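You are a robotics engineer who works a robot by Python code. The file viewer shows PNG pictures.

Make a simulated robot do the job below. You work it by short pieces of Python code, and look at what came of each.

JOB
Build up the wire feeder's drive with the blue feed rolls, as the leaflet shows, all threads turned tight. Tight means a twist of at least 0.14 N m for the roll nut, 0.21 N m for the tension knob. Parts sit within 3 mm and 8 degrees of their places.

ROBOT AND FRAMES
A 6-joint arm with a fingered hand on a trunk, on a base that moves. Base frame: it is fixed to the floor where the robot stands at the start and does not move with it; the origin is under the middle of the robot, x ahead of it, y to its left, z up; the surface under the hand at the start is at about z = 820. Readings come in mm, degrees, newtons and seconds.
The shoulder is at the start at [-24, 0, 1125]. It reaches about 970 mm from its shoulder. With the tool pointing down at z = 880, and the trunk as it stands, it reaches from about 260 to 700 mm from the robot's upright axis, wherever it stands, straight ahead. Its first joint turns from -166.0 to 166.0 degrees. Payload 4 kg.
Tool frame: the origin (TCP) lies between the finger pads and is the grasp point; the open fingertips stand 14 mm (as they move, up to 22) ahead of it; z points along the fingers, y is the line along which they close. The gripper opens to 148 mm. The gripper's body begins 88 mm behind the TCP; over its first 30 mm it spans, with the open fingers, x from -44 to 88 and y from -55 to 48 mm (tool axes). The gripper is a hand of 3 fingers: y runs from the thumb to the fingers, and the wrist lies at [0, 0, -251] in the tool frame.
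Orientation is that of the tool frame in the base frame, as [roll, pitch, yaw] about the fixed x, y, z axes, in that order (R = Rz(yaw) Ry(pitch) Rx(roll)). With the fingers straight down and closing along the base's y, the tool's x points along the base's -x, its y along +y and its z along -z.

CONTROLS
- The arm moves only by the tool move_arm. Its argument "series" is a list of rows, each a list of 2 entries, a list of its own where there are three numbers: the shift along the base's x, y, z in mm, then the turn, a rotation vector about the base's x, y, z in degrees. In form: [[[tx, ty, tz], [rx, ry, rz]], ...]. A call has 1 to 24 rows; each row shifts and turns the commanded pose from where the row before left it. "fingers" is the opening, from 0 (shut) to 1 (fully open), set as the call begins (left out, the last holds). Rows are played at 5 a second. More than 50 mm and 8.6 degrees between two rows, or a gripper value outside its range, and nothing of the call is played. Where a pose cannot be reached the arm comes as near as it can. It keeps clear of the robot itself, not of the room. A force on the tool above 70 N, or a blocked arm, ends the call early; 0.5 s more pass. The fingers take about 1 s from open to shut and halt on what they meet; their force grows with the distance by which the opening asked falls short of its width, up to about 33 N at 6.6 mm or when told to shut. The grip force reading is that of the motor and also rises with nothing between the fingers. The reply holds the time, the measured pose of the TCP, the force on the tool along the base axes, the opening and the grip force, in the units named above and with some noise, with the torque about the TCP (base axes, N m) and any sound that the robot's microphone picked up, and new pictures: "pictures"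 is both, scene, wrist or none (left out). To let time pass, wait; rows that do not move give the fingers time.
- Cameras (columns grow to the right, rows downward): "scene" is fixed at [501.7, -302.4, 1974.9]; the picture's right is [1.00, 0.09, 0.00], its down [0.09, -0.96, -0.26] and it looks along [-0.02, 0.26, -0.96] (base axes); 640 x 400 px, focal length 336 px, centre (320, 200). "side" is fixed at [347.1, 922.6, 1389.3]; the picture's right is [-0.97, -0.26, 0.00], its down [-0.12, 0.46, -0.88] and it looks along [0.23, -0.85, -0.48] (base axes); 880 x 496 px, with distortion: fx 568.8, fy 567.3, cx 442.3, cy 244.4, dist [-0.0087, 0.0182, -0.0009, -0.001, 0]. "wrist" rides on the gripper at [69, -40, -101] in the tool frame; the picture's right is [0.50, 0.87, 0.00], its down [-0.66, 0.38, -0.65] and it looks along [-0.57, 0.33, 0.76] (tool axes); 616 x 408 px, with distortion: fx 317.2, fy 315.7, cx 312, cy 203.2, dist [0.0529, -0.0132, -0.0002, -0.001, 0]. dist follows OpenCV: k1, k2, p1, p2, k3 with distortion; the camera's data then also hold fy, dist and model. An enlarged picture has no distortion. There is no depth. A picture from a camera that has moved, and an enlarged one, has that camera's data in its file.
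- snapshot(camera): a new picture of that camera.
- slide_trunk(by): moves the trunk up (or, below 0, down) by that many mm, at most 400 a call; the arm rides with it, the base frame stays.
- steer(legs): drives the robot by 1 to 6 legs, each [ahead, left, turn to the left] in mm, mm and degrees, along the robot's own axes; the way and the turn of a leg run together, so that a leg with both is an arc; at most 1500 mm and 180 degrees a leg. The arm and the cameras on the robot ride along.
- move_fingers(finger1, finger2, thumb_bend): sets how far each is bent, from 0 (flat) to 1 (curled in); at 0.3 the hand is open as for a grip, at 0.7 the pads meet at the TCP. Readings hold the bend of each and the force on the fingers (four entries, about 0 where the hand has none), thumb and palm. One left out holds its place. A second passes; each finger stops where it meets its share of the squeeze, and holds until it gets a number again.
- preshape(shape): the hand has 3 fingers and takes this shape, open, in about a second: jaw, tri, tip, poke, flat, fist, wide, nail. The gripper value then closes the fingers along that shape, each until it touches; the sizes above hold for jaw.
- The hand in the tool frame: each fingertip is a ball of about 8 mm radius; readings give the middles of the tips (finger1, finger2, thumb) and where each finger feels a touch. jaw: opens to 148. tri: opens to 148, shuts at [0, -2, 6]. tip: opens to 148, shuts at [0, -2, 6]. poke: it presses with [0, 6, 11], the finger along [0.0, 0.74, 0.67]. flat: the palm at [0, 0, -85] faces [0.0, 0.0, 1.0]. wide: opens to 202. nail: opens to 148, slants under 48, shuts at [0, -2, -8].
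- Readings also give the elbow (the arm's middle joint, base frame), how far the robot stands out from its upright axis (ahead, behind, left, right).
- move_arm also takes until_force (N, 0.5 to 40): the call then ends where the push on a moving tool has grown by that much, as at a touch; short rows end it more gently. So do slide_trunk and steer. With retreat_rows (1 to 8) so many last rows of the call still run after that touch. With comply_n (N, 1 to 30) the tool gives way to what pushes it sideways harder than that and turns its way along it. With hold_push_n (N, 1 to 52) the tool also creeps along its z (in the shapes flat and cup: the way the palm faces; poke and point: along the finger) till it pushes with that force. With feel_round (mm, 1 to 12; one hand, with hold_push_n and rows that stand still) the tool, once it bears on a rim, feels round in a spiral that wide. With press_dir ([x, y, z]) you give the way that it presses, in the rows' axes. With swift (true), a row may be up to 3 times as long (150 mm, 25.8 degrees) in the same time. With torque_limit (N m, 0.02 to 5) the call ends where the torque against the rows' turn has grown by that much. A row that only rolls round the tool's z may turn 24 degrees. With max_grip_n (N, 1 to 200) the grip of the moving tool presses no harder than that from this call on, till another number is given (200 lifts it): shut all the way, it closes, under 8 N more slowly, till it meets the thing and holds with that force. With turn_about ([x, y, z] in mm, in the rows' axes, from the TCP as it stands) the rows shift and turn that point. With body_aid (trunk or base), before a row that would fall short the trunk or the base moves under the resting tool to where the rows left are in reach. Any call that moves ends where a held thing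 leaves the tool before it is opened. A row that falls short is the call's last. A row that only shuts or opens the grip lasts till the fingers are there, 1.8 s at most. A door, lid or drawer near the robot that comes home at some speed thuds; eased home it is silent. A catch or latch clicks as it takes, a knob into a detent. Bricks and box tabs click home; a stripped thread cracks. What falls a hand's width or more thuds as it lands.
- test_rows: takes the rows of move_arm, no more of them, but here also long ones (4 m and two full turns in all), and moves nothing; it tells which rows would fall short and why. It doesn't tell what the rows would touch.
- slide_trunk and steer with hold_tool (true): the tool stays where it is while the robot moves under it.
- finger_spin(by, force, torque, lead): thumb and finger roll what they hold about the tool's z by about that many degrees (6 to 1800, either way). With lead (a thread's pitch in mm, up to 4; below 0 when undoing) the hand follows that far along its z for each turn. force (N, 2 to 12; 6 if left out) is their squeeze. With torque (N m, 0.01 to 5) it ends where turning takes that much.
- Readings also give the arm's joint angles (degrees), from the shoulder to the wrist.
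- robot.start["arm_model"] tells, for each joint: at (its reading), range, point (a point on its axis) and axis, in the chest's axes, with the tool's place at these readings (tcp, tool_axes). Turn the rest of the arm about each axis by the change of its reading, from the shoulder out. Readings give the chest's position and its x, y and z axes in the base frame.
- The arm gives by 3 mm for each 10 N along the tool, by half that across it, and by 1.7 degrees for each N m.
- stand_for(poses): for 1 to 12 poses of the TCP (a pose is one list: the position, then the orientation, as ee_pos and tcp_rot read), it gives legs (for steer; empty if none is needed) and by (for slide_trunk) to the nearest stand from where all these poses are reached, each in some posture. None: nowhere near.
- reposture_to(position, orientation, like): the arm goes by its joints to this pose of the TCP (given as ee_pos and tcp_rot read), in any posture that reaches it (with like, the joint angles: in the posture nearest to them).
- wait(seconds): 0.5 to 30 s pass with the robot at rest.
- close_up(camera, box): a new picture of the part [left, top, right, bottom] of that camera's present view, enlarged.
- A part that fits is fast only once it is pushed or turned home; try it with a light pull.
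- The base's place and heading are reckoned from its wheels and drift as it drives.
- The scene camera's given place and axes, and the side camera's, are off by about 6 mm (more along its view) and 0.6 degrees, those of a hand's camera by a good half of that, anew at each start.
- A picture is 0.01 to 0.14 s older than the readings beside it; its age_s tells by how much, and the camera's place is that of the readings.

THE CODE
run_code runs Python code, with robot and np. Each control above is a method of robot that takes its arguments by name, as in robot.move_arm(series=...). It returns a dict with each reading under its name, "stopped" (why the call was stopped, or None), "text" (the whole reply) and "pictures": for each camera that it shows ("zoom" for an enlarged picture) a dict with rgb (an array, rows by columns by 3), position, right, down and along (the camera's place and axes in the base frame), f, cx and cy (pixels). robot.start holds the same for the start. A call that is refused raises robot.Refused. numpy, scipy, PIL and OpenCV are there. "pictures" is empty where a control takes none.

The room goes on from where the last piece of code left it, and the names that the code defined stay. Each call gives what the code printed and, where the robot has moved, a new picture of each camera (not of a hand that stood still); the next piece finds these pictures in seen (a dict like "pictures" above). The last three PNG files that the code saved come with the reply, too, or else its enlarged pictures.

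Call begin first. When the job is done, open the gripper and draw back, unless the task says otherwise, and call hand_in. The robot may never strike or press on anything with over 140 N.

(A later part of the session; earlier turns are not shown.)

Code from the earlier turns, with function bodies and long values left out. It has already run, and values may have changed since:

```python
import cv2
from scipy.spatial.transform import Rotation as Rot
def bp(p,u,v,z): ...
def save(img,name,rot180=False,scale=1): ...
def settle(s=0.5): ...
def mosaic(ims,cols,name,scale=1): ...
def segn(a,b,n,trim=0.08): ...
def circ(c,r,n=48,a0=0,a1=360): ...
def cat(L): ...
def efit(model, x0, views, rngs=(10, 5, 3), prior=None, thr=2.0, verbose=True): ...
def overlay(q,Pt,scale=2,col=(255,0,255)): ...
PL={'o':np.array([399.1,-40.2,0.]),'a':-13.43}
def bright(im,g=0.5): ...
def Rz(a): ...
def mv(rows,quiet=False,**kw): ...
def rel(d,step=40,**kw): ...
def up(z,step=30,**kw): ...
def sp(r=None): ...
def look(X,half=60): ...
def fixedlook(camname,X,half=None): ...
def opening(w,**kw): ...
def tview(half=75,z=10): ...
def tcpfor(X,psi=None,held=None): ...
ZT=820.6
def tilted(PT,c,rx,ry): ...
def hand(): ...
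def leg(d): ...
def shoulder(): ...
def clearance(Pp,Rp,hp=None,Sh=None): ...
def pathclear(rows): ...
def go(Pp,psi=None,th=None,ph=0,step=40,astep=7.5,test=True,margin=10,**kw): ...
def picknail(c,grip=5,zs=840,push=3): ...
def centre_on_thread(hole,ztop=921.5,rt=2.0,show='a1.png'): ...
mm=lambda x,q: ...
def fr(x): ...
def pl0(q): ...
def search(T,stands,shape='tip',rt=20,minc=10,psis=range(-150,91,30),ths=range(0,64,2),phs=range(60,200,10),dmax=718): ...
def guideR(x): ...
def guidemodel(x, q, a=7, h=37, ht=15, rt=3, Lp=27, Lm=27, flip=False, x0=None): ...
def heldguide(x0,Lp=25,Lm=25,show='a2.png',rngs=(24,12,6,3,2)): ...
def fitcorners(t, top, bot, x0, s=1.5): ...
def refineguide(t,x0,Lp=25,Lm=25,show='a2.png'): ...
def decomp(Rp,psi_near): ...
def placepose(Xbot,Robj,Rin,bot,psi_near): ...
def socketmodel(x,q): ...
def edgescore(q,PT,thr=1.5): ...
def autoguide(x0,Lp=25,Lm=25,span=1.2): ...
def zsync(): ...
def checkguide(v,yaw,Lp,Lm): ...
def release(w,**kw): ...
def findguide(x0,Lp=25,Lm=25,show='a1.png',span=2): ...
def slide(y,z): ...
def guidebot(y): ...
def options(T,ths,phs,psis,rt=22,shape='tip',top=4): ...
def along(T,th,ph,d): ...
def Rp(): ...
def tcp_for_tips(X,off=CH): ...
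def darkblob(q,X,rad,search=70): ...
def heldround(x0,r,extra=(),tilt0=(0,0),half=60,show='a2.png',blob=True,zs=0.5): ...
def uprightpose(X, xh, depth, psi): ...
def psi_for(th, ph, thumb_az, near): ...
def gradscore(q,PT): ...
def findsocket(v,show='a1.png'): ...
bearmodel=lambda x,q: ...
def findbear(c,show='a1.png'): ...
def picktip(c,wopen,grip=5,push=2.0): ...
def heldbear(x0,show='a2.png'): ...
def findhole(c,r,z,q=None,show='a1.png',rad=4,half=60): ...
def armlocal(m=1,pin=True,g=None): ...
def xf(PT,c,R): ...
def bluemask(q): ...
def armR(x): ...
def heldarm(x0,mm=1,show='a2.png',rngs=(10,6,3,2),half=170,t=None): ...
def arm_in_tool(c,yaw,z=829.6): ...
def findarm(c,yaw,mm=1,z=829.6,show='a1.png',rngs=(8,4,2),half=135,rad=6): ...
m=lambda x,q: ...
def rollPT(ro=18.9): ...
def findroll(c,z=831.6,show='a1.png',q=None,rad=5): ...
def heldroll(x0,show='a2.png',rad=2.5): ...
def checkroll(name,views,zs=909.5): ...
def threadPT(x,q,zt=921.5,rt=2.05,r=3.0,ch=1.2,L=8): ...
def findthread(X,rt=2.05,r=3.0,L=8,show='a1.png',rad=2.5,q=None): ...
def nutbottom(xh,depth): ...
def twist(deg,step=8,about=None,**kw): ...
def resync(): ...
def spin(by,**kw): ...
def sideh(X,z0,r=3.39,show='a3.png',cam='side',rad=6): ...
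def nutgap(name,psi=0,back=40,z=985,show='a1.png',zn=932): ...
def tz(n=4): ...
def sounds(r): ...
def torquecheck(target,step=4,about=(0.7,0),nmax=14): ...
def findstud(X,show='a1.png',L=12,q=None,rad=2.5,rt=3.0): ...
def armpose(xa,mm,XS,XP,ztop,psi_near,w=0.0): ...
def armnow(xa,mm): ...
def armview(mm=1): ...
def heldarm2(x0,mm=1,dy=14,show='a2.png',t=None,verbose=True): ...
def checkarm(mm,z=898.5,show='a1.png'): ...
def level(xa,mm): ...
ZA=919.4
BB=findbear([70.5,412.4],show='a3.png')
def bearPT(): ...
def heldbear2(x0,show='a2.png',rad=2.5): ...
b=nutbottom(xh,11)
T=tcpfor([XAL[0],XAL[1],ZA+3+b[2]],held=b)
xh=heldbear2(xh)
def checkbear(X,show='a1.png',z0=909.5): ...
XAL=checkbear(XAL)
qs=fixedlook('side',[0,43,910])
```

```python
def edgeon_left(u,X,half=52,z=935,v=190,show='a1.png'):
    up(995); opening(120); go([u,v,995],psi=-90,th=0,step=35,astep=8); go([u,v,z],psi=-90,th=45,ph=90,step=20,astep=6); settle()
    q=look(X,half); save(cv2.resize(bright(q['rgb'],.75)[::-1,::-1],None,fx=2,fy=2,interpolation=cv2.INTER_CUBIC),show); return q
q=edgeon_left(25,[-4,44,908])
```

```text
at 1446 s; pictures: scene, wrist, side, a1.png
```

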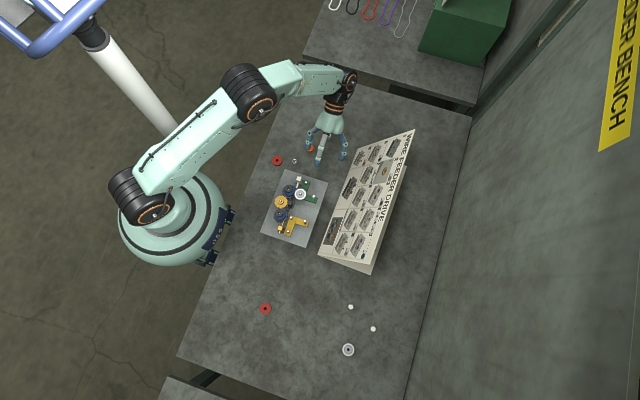

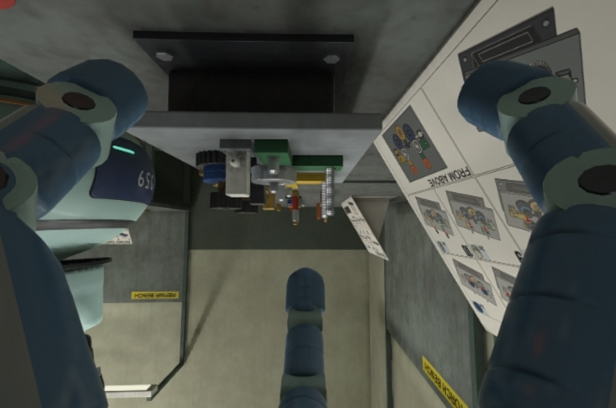

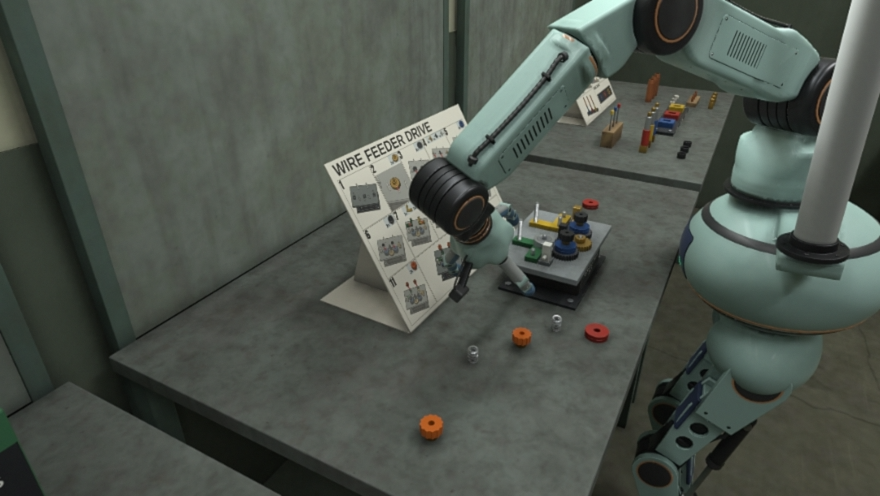

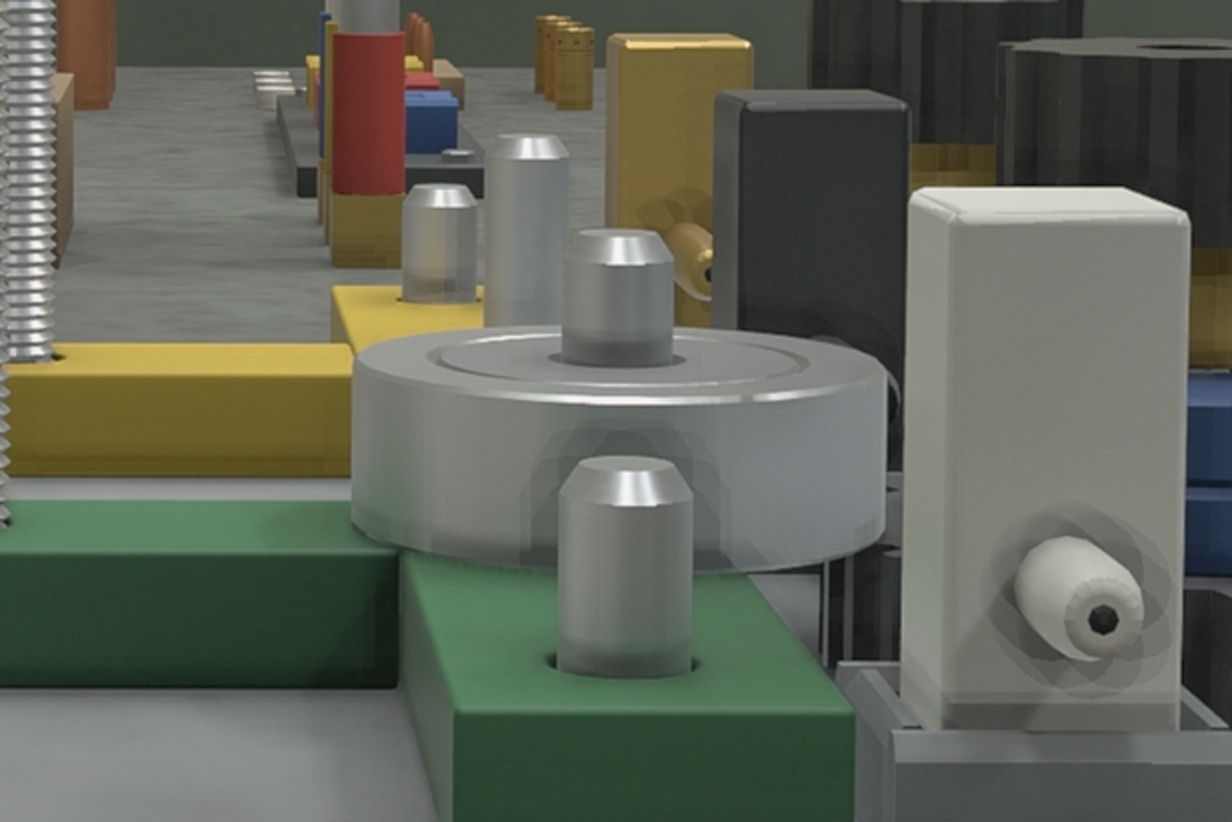

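```python
go([0,190,1000],psi=-90,th=0,step=20,astep=6); opening(50)
go([-4,-43,1000],psi=20,step=40,astep=8); up(962,step=20); settle()
XAR=findstud([-3.6,-42.6,ZA],rt=2.8,show='a1.png')
up(1000); go([100,-260,1000],step=45); go([300,-371,920],step=45); go([300.7,-371,868],step=20); settle()
BB=findbear([300.7,-370.5],show='a3.png')
```

```text
fit [ -3.32 -42.95] n 52 of 66 med 0.34 inl 0.92
fit [ 300.47 -371.13] n 100 of 138 med 0.97 inl 0.5
at 1460 s; pictures: scene, wrist, side, a1.png, a3.png
```

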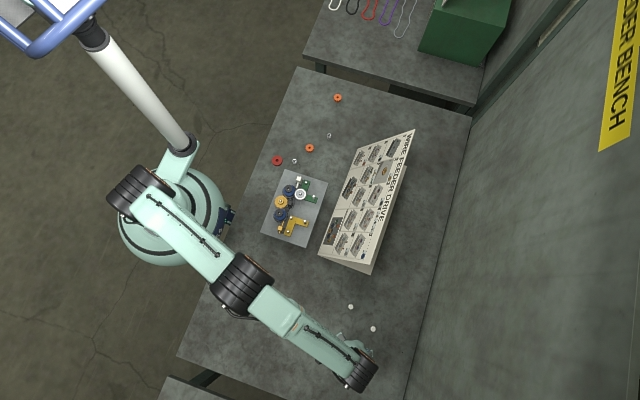

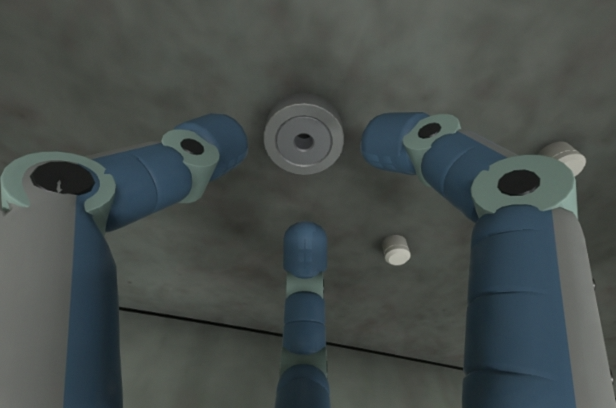

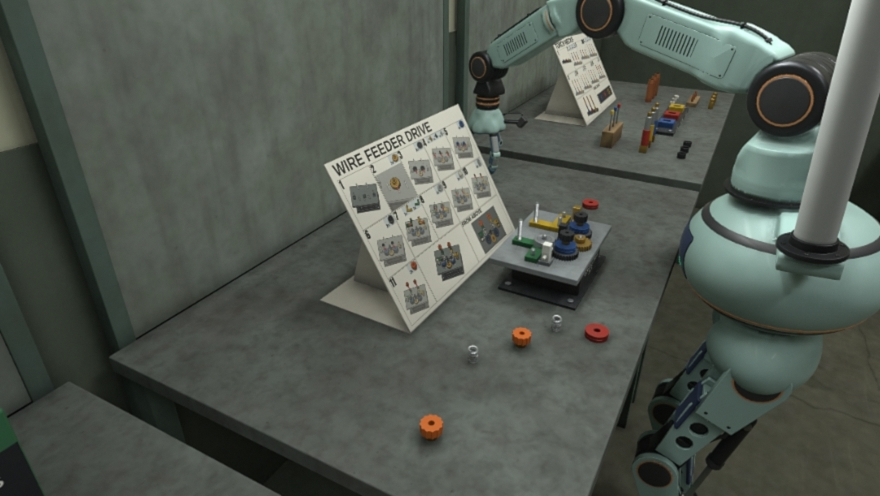

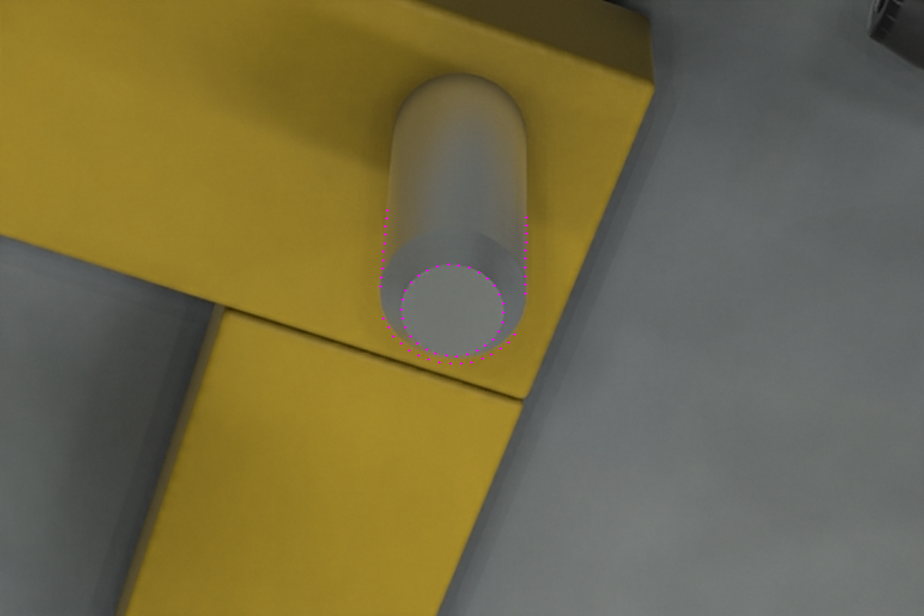

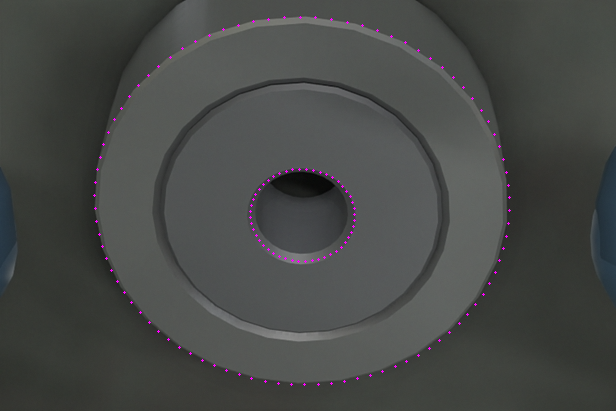

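```python
picktip([BB[0]+0.3,BB[1]],48,grip=5,push=2.5); sp()
xh=heldbear2([0.9,-1.2,3.6],show='a1.png')
settle(1); xh=heldbear2(xh); hand()
```

```text
t 1466.7 P [ 301.2 -370.6  836.2] cmd [ 301.7 -369.8  836.1] F [ 0.3 -1.3  0. ] T [0.02 0.01 0.  ] w 47.6 gf 0.0 stop None []
t 1469.0 P [ 302.4 -368.9  835.2] cmd [ 301.7 -369.8  835.2] F [ 1.  -0.3  1.9] T [-0.01  0.02  0.  ] w 33.4 gf 5.1 stop None []
w 33.4 gf 5.1 ff [5.1, 3.8, 0.1, 0.0, 5.4, 0.1] r [25.8 24.4 24.5] z [6.1 5.9 6.1] touch [[16.4, 11.0, 6.3], [-16.6, 9.4, 5.7], [1.3, -19.2, 5.3]] F [0.9, -0.5, 1.9]
w 33.5 gf 4.7 ff [4.9, 3.5, 0.1, 0.0, 5.1, 0.0] r [25.8 24.4 24.5] z [6.1 5.9 6.1] touch [[16.5, 10.9, 5.6], [-15.9, 8.0, 6.2], [0.7, -19.6, 6.1]] F [0.0, 0.0, -0.5]
t 1471.1 P [ 300.4 -369.1  841.6] cmd [ 301.1 -369.5  841.8] F [ 0.   0.  -0.5] T [ 0.   -0.01  0.02] w 33.5 gf 4.7 stop None []
fit [ 2.13 -0.3   3.62 -0.53 -0.27] n 140 of 174 med 0.55 inl 0.71
fit [ 2.16 -0.33  3.57 -0.48 -0.25] n 140 of 174 med 0.56 inl 0.74
w 33.5 gf 5.6 ff [4.9, 3.5, 0.0, 0.1, 5.0, 0.0] r [25.8 24.4 24.5] z [6.1 5.9 6.1] touch [[17.5, 10.6, 6.4], [-16.2, 7.1, 5.9], [1.0, -18.7, 5.7]] F [-0.2, 0.5, -2.0]
at 1472 s; pictures: scene, wrist, side, a1.png, a2.png
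```

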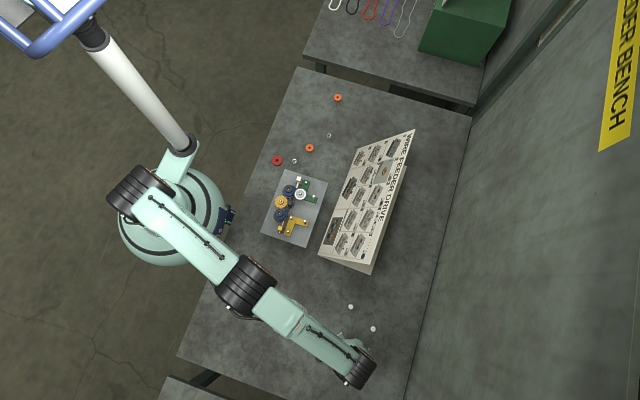

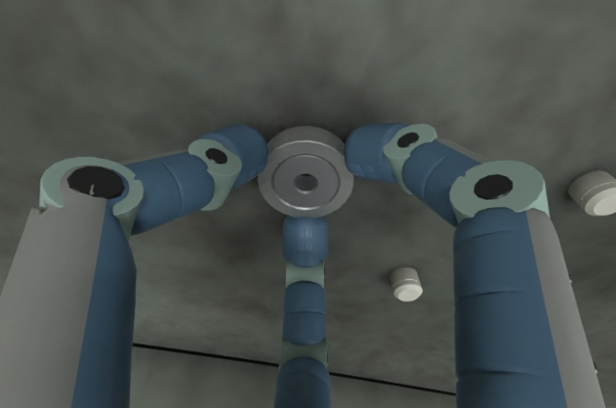

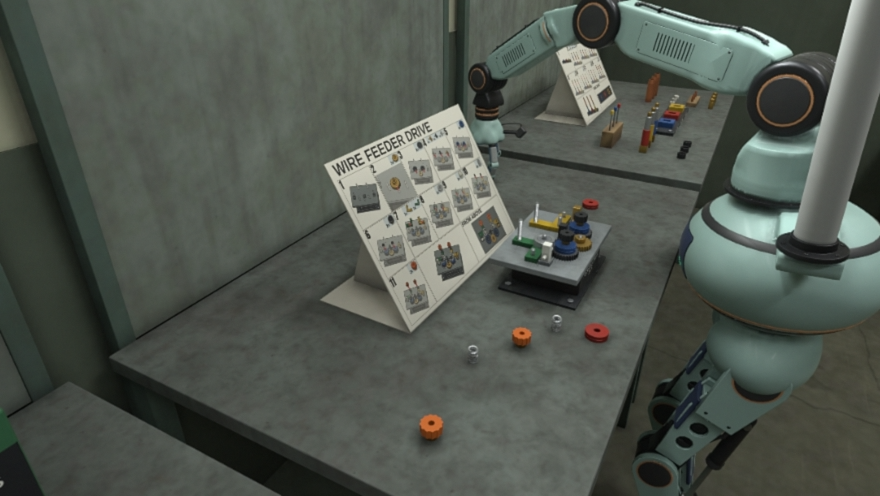

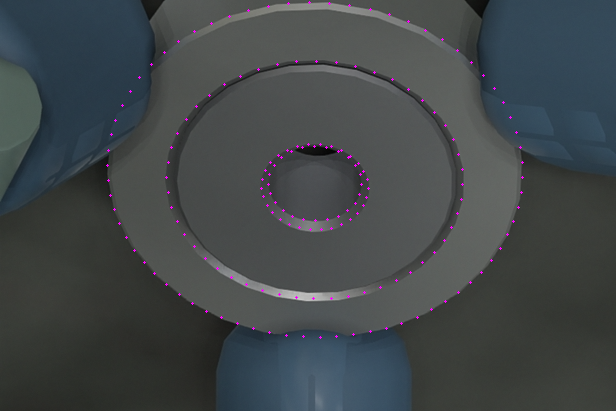

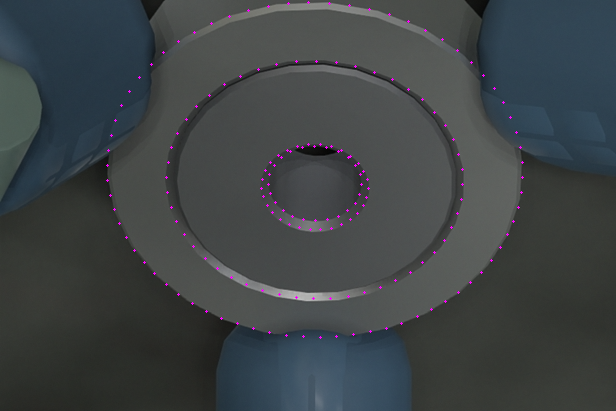

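```python
rel([-15,0,45],step=20); go([40,-210,970],step=45,test=False)
go(tcpfor([XAR[0],XAR[1],966],held=xh),step=45,test=False); settle()
xh=heldbear2(xh,show='a1.png'); hand()
assert abs(xh[2]-3.5)<1.5 and np.hypot(*xh[3:5])<3.5
b=nutbottom(xh,11); print(b)
T=tcpfor([XAR[0]-0.5,XAR[1]-0.2,ZA+3+b[2]],held=b); go(T,step=10,test=False)
r=rel([0,0,-9],step=1.0,until_force=3); sp(); hand()
xh=heldbear2(xh)
qs=fixedlook('side',[0,-43,920]); save(qs['rgb'],'a3.png')
```

```text
fit [ 1.88 -0.02  3.39  0.19  0.09] n 136 of 174 med 0.44 inl 0.77
w 33.1 gf 4.9 ff [4.2, 3.9, 0.1, 0.0, 4.3, 0.1] r [25.8 24.4 24.5] z [6.1 5.9 6.1] touch [[15.9, 10.5, 6.1], [-16.5, 9.0, 5.6], [0.1, -18.5, 6.2]] F [0.3, 0.8, -0.6]
[ 1.9  -0.05 14.39]
STOPPED stopped in row 3: the force on the tool changed by as much as was asked; the commanded pose now lies on the row's line, as far along as the tool got []
t 1479.2 P [ -2.5 -42.6 936.4] cmd [ -2.1 -43.  936.4] F [-0.1  0.9 -0.9] T [ 0.03 -0.01 -0.02] w 33.5 gf 5.2 stop stopped in row 3: the force on the tool changed by as much as was asked; the commanded pose now lies on the row's line, as far along as the tool got []
w 33.5 gf 5.2 ff [4.3, 4.1, 0.0, 0.1, 4.1, 0.0] r [25.7 25.1 24.5] z [5.2 5.7 6.1] touch [[15.9, 10.5, 6.1], [-16.5, 8.9, 4.2], [1.5, -18.0, 6.1]] F [0.1, 0.9, -0.9]
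fit [ 1.96  0.18  3.11 -0.03 -1.13] n 139 of 174 med 0.49 inl 0.76
at 1479 s; pictures: scene, wrist, side, a1.png, a2.png, a3.png
```

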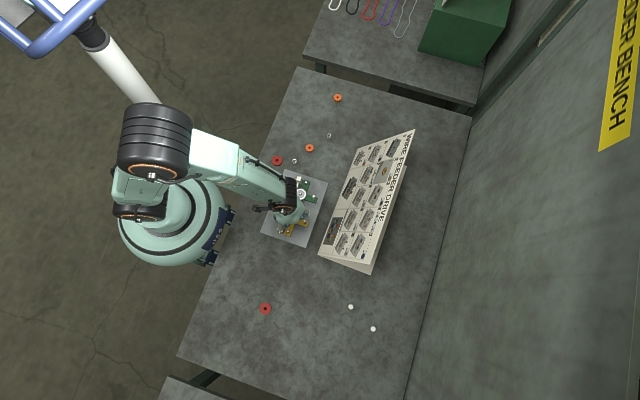

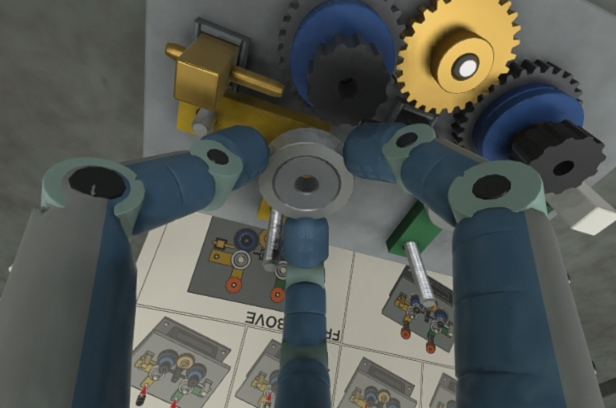

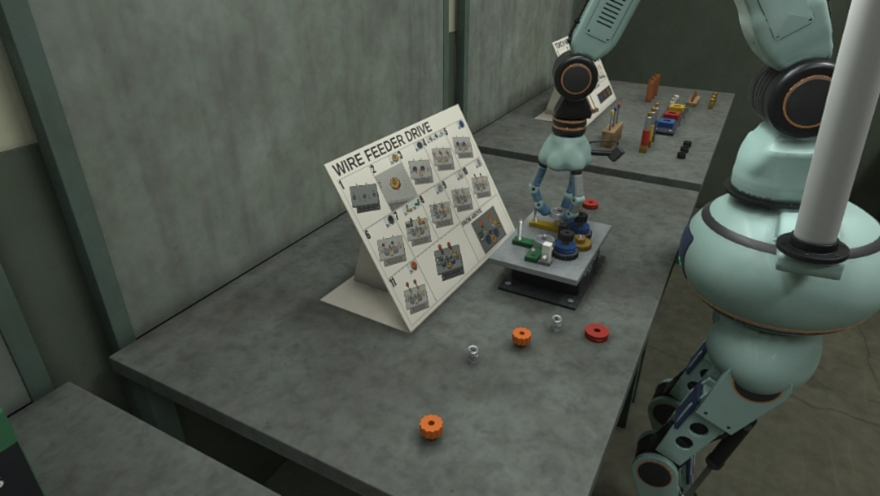

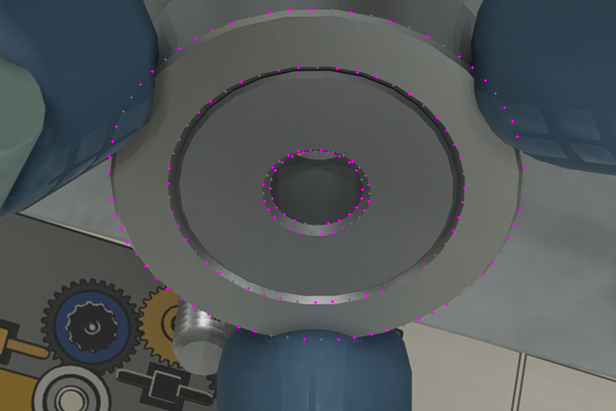

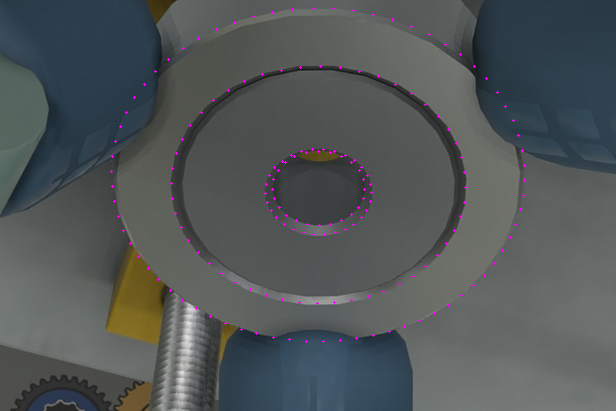

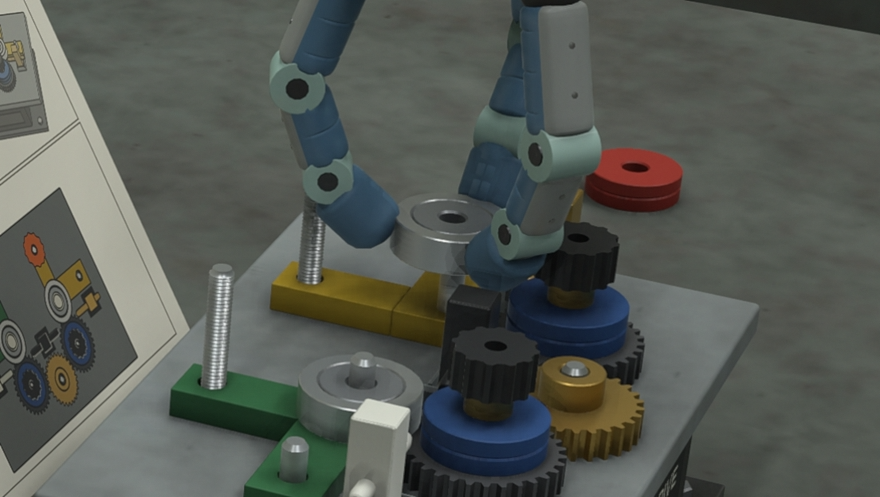

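```python
for i in range(6):
    r=mv([[[0,0,-1.0],[0,0,0]],[[0,0,0],[0,0,0]],[[0,0,0],[0,0,0]]]); sp(); F=Rz(-PL['a']).apply(r['wrist_force'])
    if np.linalg.norm(F)>2.5: break
hand(); xh=heldbear2(xh)
qs=fixedlook('side',[0,-43,920]); save(cv2.resize(qs['rgb'][130:370,280:600],None,fx=3,fy=3,interpolation=cv2.INTER_CUBIC),'a3.png')
```

```text
t 1479.9 P [ -2.5 -42.6 936.4] cmd [ -2.3 -42.9 936. ] F [-0.3  0.3 -0.7] T [-0.01 -0.01 -0.03] w 33.5 gf 5.0 stop None []
t 1480.6 P [ -2.5 -42.6 935.9] cmd [ -2.3 -42.8 935.3] F [0.  0.4 1.7] T [0.   0.04 0.01] w 33.5 gf 5.2 stop None []
t 1481.3 P [ -1.6 -43.6 937.7] cmd [ -2.3 -42.8 934.3] F [ 0.7 -1.1  3.6] T [0.01 0.02 0.02] w 33.6 gf 4.9 stop None []
w 33.6 gf 4.9 ff [5.2, 4.8, 0.0, 0.0, 4.9, 0.0] r [24.9 25.1 24.5] z [6.1 5.7 6.1] touch [[15.7, 11.0, 5.3], [-17.1, 8.9, 4.2], [1.0, -18.1, 6.8]] F [0.4, -1.2, 3.6]
fit [ 1.43  0.4   2.73  0.13 -0.4 ] n 148 of 174 med 0.77 inl 0.68
at 1481 s; pictures: scene, wrist, side, a2.png, a3.png
```

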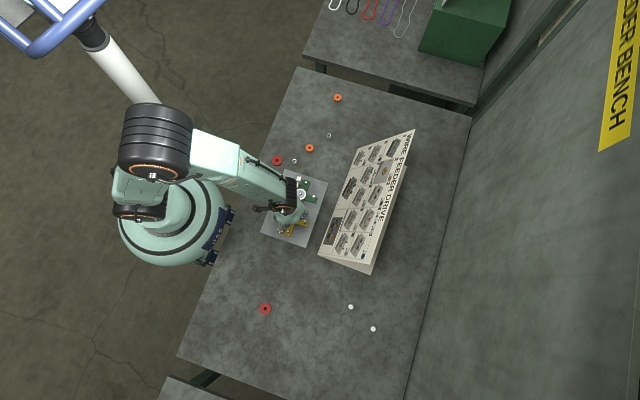

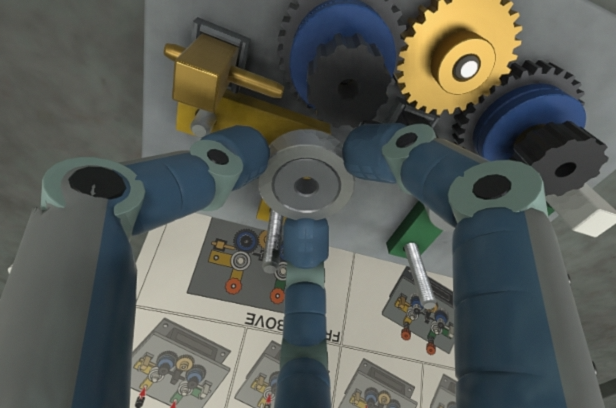

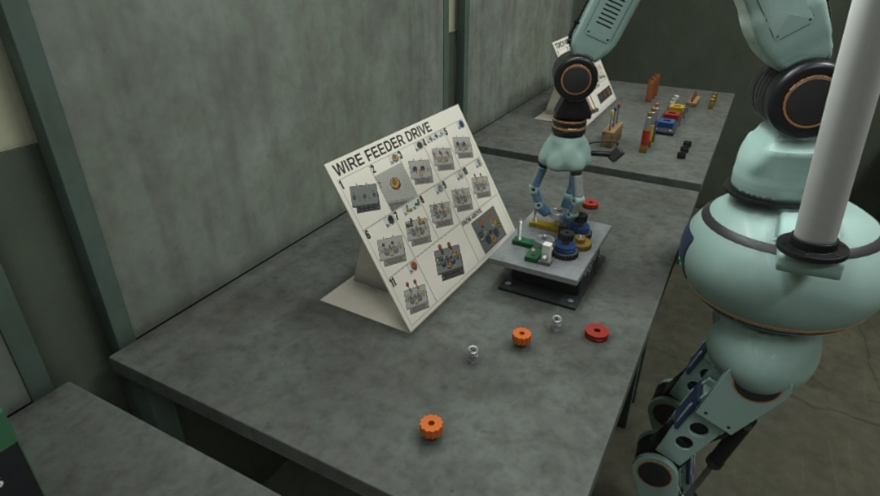

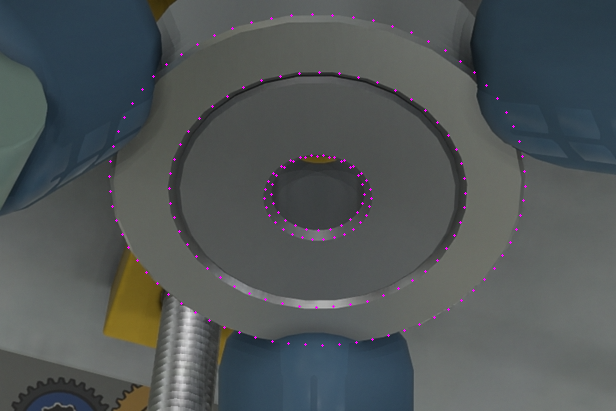

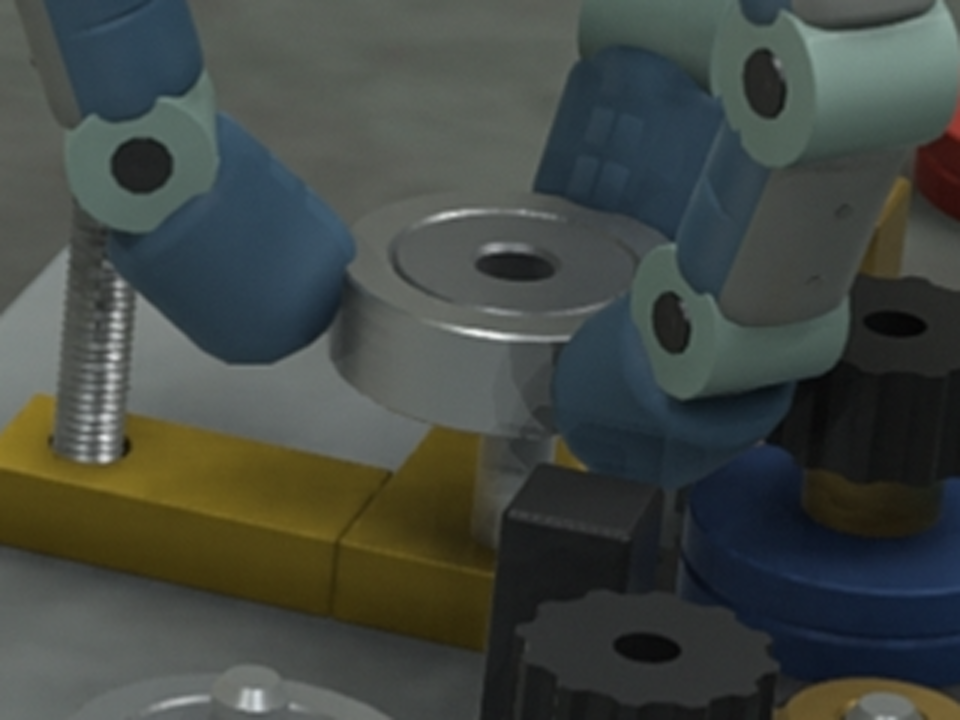

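```python
rel([0,0,3]); rel([-1.55,-0.8,0]); settle(); xh=heldbear2(xh,show='a1.png')
r=rel([0,0,-11],step=1.0,until_force=3); sp(); hand()
xh=heldbear2(xh)
qs=fixedlook('side',[0,-43,920]); save(cv2.resize(qs['rgb'][130:370,280:600],None,fx=3,fy=3,interpolation=cv2.INTER_CUBIC),'a3.png')
```

```text
fit [ 1.77  0.2   2.98 -0.4  -0.33] n 146 of 174 med 0.5 inl 0.73
t 1485.5 P [ -3.1 -42.  926.5] cmd [ -3.7 -43.1 926.3] F [-0.3 -0.9  0.4] T [0.02 0.03 0.03] w 32.7 gf 4.9 stop None []
w 32.7 gf 4.9 ff [4.9, 4.3, 0.0, 0.0, 4.4, 0.0] r [25.2 25.5 24.5] z [5.7 6.1 6.1] touch [[17.1, 10.8, 6.4], [-17.7, 9.3, 6.1], [1.2, -17.8, 5.9]] F [-0.5, -0.8, 0.4]
fit [ 1.36  0.38  3.34  0.5  -0.48] n 145 of 174 med 0.55 inl 0.72
at 1485 s; pictures: scene, wrist, side, a1.png, a2.png, a3.png
```

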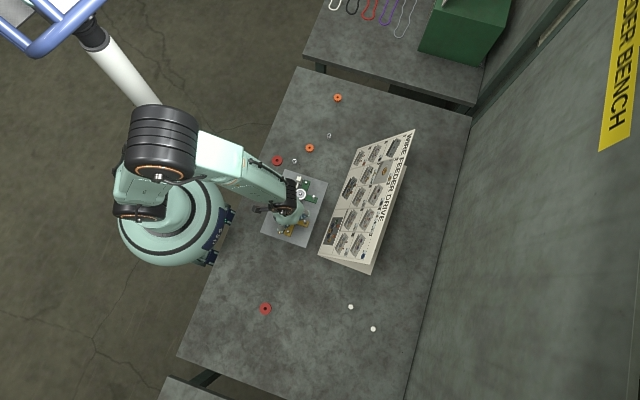

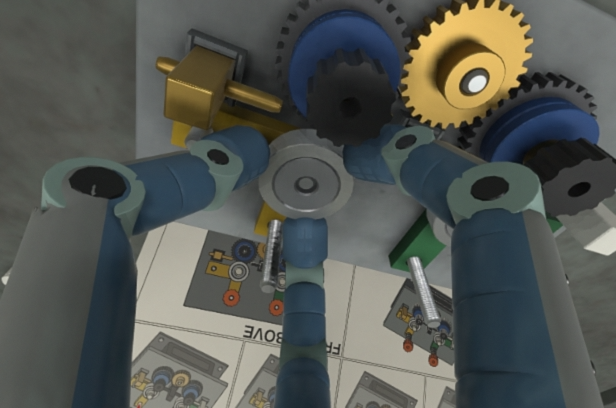

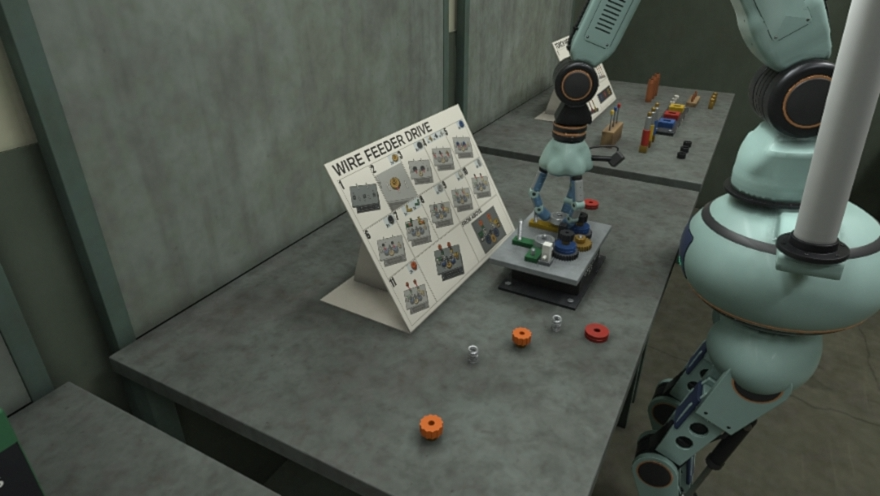

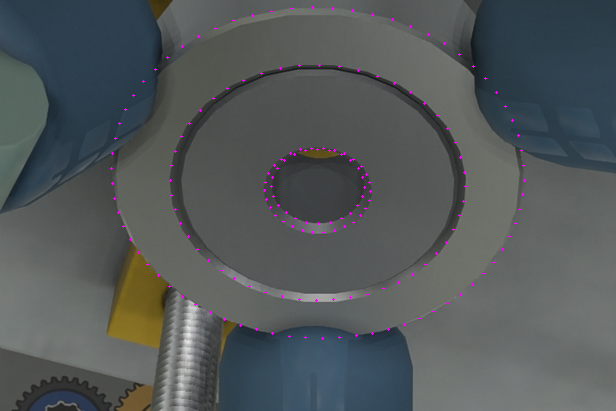

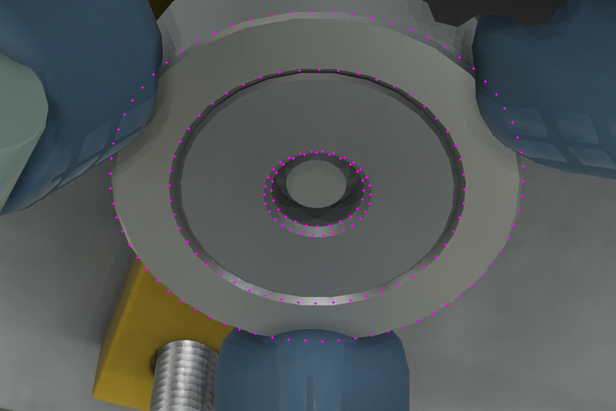

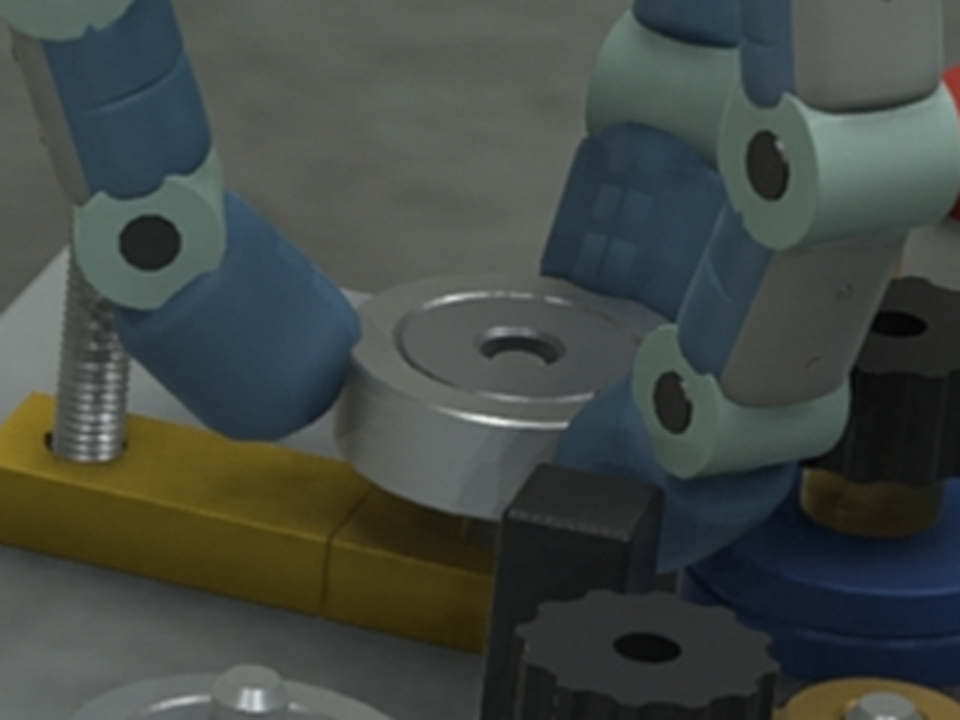

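```python
release(40); up(965,step=8); settle()
ZA=920.6
XAR=checkbear([-4.4,-43.2])
qs=fixedlook('side',[0,-43,910]); save(qs['rgb'],'a3.png')
up(1000); opening(40); go([100,-240,1000],psi=20,step=45); go([262,-246,920],step=45); go([268.6,-244.4,872],step=20); settle()
qa=look([268.6,-244.4,829],52); save(qa['rgb'],'a2.png')
```

```text
t 1486.9 P [ -3.  -41.9 926.5] cmd [ -3.  -41.9 926.5] F [-0.4 -0.1 -0.3] T [ 0.   -0.01 -0.02] w 38.9 gf 0.0 stop None []
fit [ -4.15 -41.9 ] n 53 of 66 med 0.25 inl 0.96
fit [911.25  -0.13  -0.84  -0.03  -0.  ] n 105 of 120 med 0.52 inl 0.81
pin [ -4.15 -41.9 ] bearing top z,tilt [911.25  -0.13  -0.84]
at 1495 s; pictures: scene, wrist, side, a1.png, a3.png, a2.png
```

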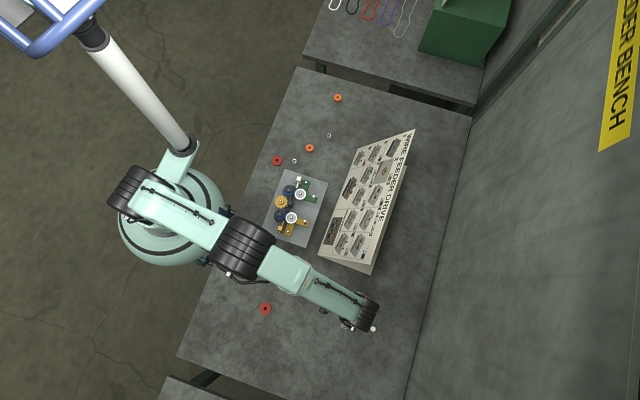

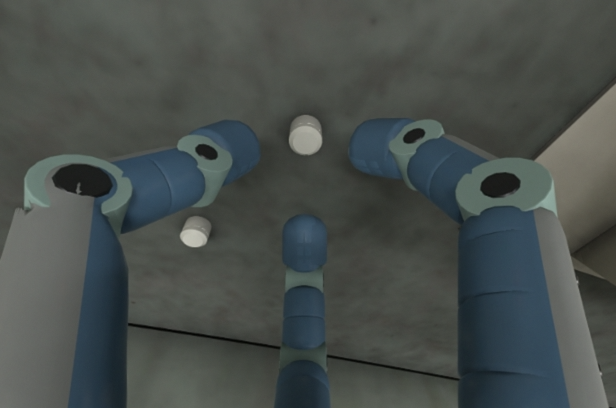

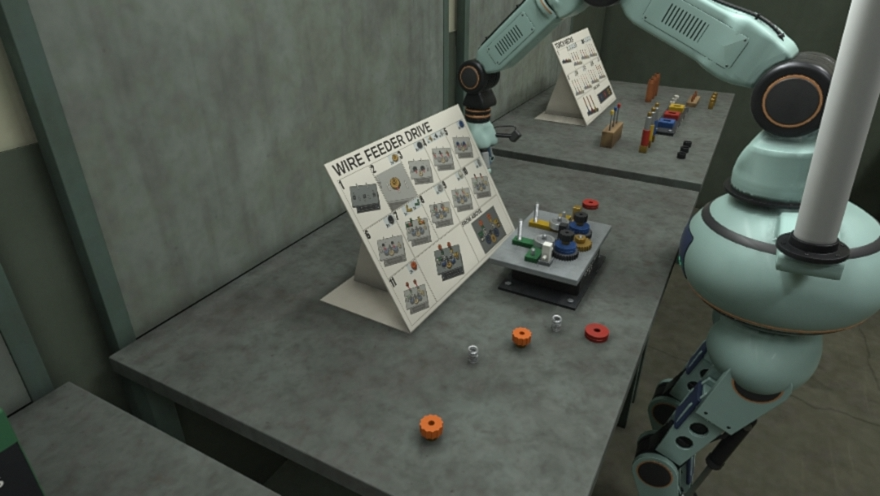

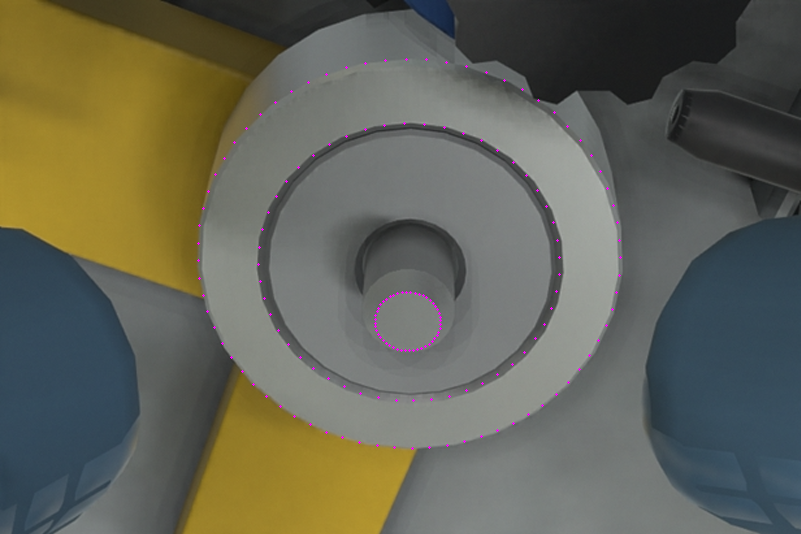

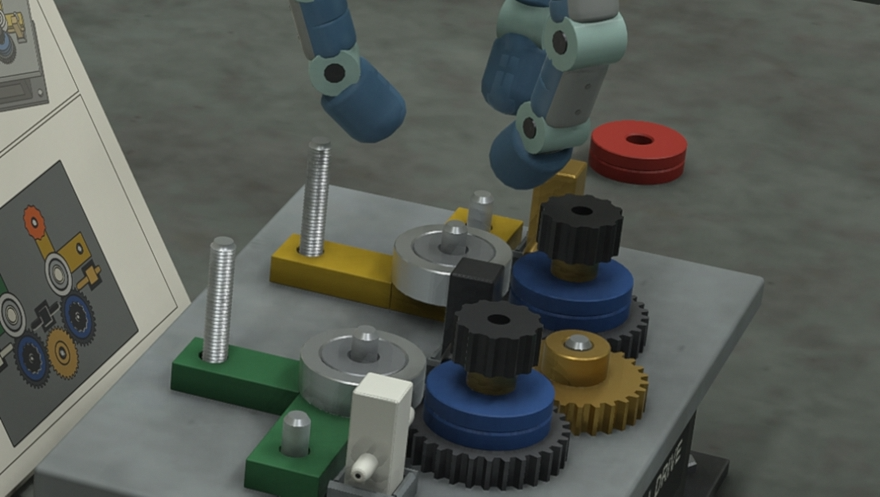

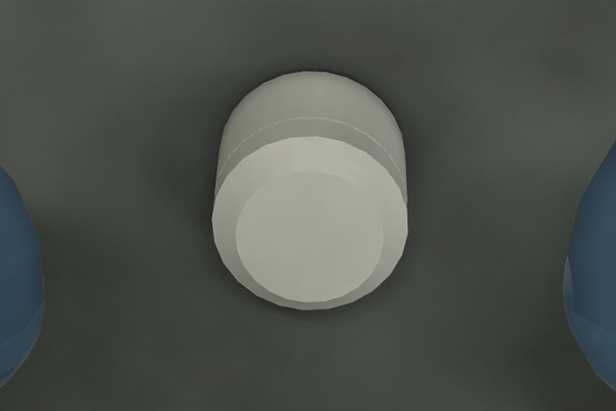

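```python
go([268.6,-244.4,872],psi=60,step=20,astep=8); settle()
qb=look([268.6,-244.4,829],52)
def capPT(q,c,g,rx=0,ry=0,sgn=-1,base=True):
    # c: centre of top face; g=(rt,r,ch,h); sgn=-1 in plate frame (down is -z), +1 in tool frame
    rt,r,ch,h=g; R=Rot.from_rotvec([rx,ry,0],degrees=True); d=R.inv().apply(q['position']-np.array(c)); a=np.degrees(np.arctan2(d[1],d[0])); n=np.array([-d[1],d[0],0])/np.hypot(d[0],d[1])
    L=[circ([0,0,0],rt,36),circ([0,0,sgn*ch],r,48)]
    if base: L+=[circ([0,0,sgn*h],r,24,a-65,a+65)]+[segn(s*r*n+[0,0,sgn*(ch+1)],s*r*n+[0,0,sgn*(h-1)],8) for s in(1,-1)]
    return tilted(cat(L),c,rx,ry)
xs=[]
for q,pt in ((qa,(310,237)),(qb,None)):
    c0=bp(qa,310,237,836.5)
    m=lambda x,q:capPT(q,[x[0],x[1],ZT+x[5]],x[2:6])
    _,a,b=max((np.minimum(gradscore(q,m([c0[0]+a,c0[1]+b,6.5,8.7,2.2,15.5],q)),12).sum(),a,b) for a in np.arange(-3,3.1,.25) for b in np.arange(-3,3.1,.25))
    x=efit(m,[c0[0]+a,c0[1]+b,6.5,8.7,2.2,15.5],[q],rngs=(12,8,4,2),thr=.5); xs.append(overlay(q,m(x,q)[0],1.3))
mosaic(xs,2,'m.png'); xc=x
```

```text
fit [ 268.29 -245.05    6.32    8.48    3.87   14.97] n 77 of 124 med 0.59 inl 0.77
fit [ 268.07 -246.1     6.35    8.48    3.3    15.23] n 83 of 124 med 0.51 inl 0.66
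at 1498 s; pictures: scene, wrist, side, m.png
```

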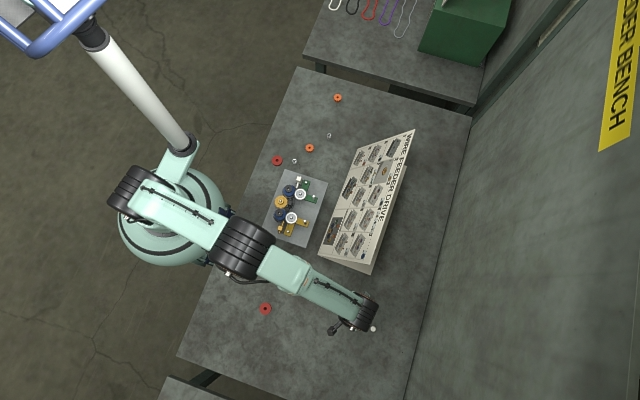

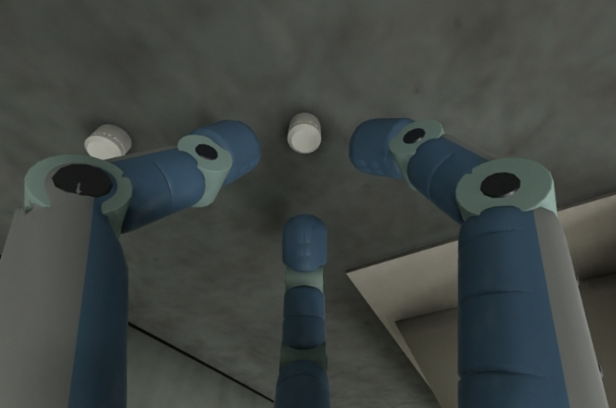

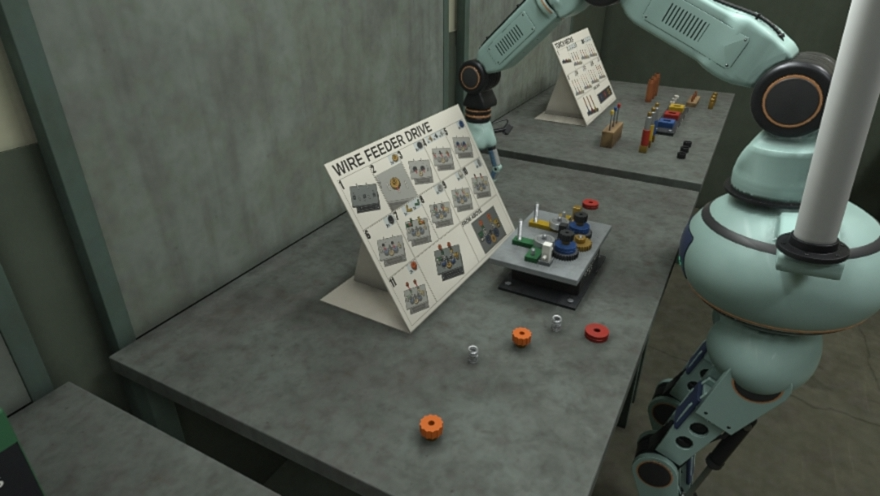

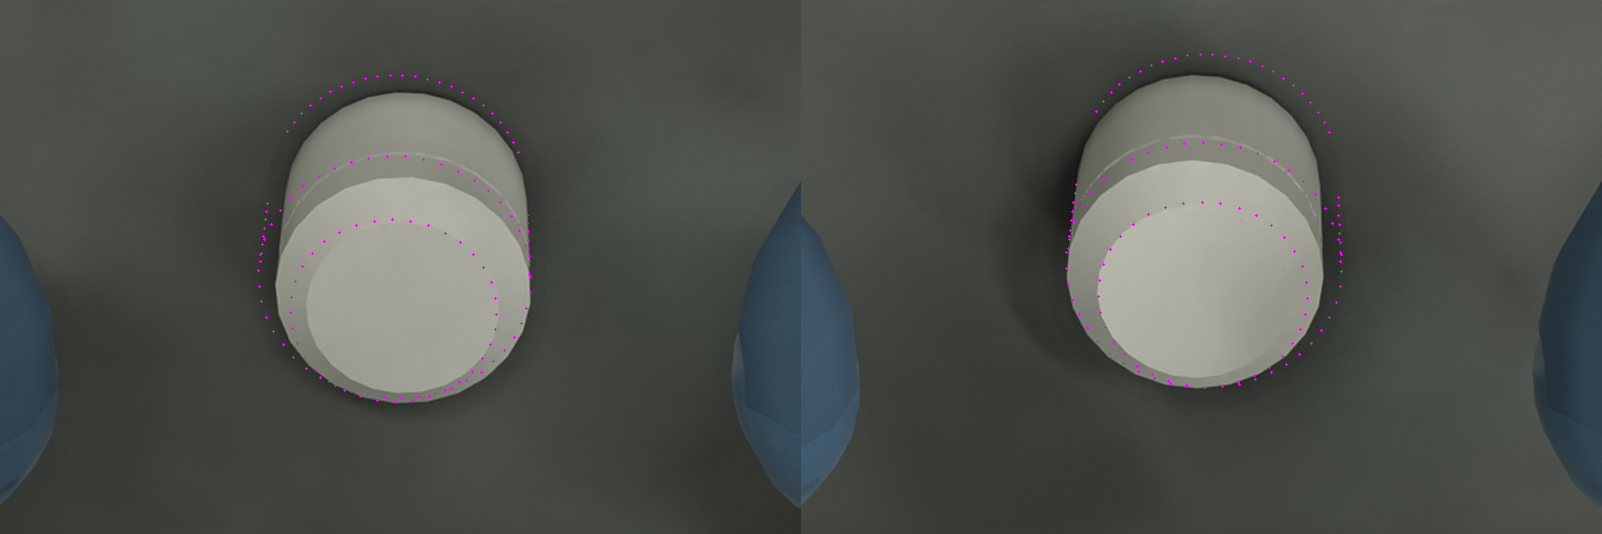

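```python
xs=[]
for q in (qa,qb):
    c0=bp(qa,310,237,834.6); g0=[5.9,7.9,2.0,14.0]
    m=lambda x,q:capPT(q,[x[0],x[1],ZT+x[5]],x[2:6])
    _,a,b=max((np.minimum(gradscore(q,m([c0[0]+a,c0[1]+b,*g0],q)),12).sum(),a,b) for a in np.arange(-3,3.1,.2) for b in np.arange(-3,3.1,.2))
    x=efit(m,[c0[0]+a,c0[1]+b,*g0],[q],rngs=(10,6,4,2),thr=.4); xs.append(overlay(q,m(x,q)[0],1.3))
mosaic(xs,2,'m.png'); xc=x
```

```text
fit [ 268.71 -244.34    5.94    7.94    1.98   13.47] n 121 of 124 med 0.21 inl 0.98
fit [ 269.01 -245.63    5.93    7.94    1.97   13.38] n 120 of 124 med 0.28 inl 0.97
at 1498 s; pictures: m.png
```

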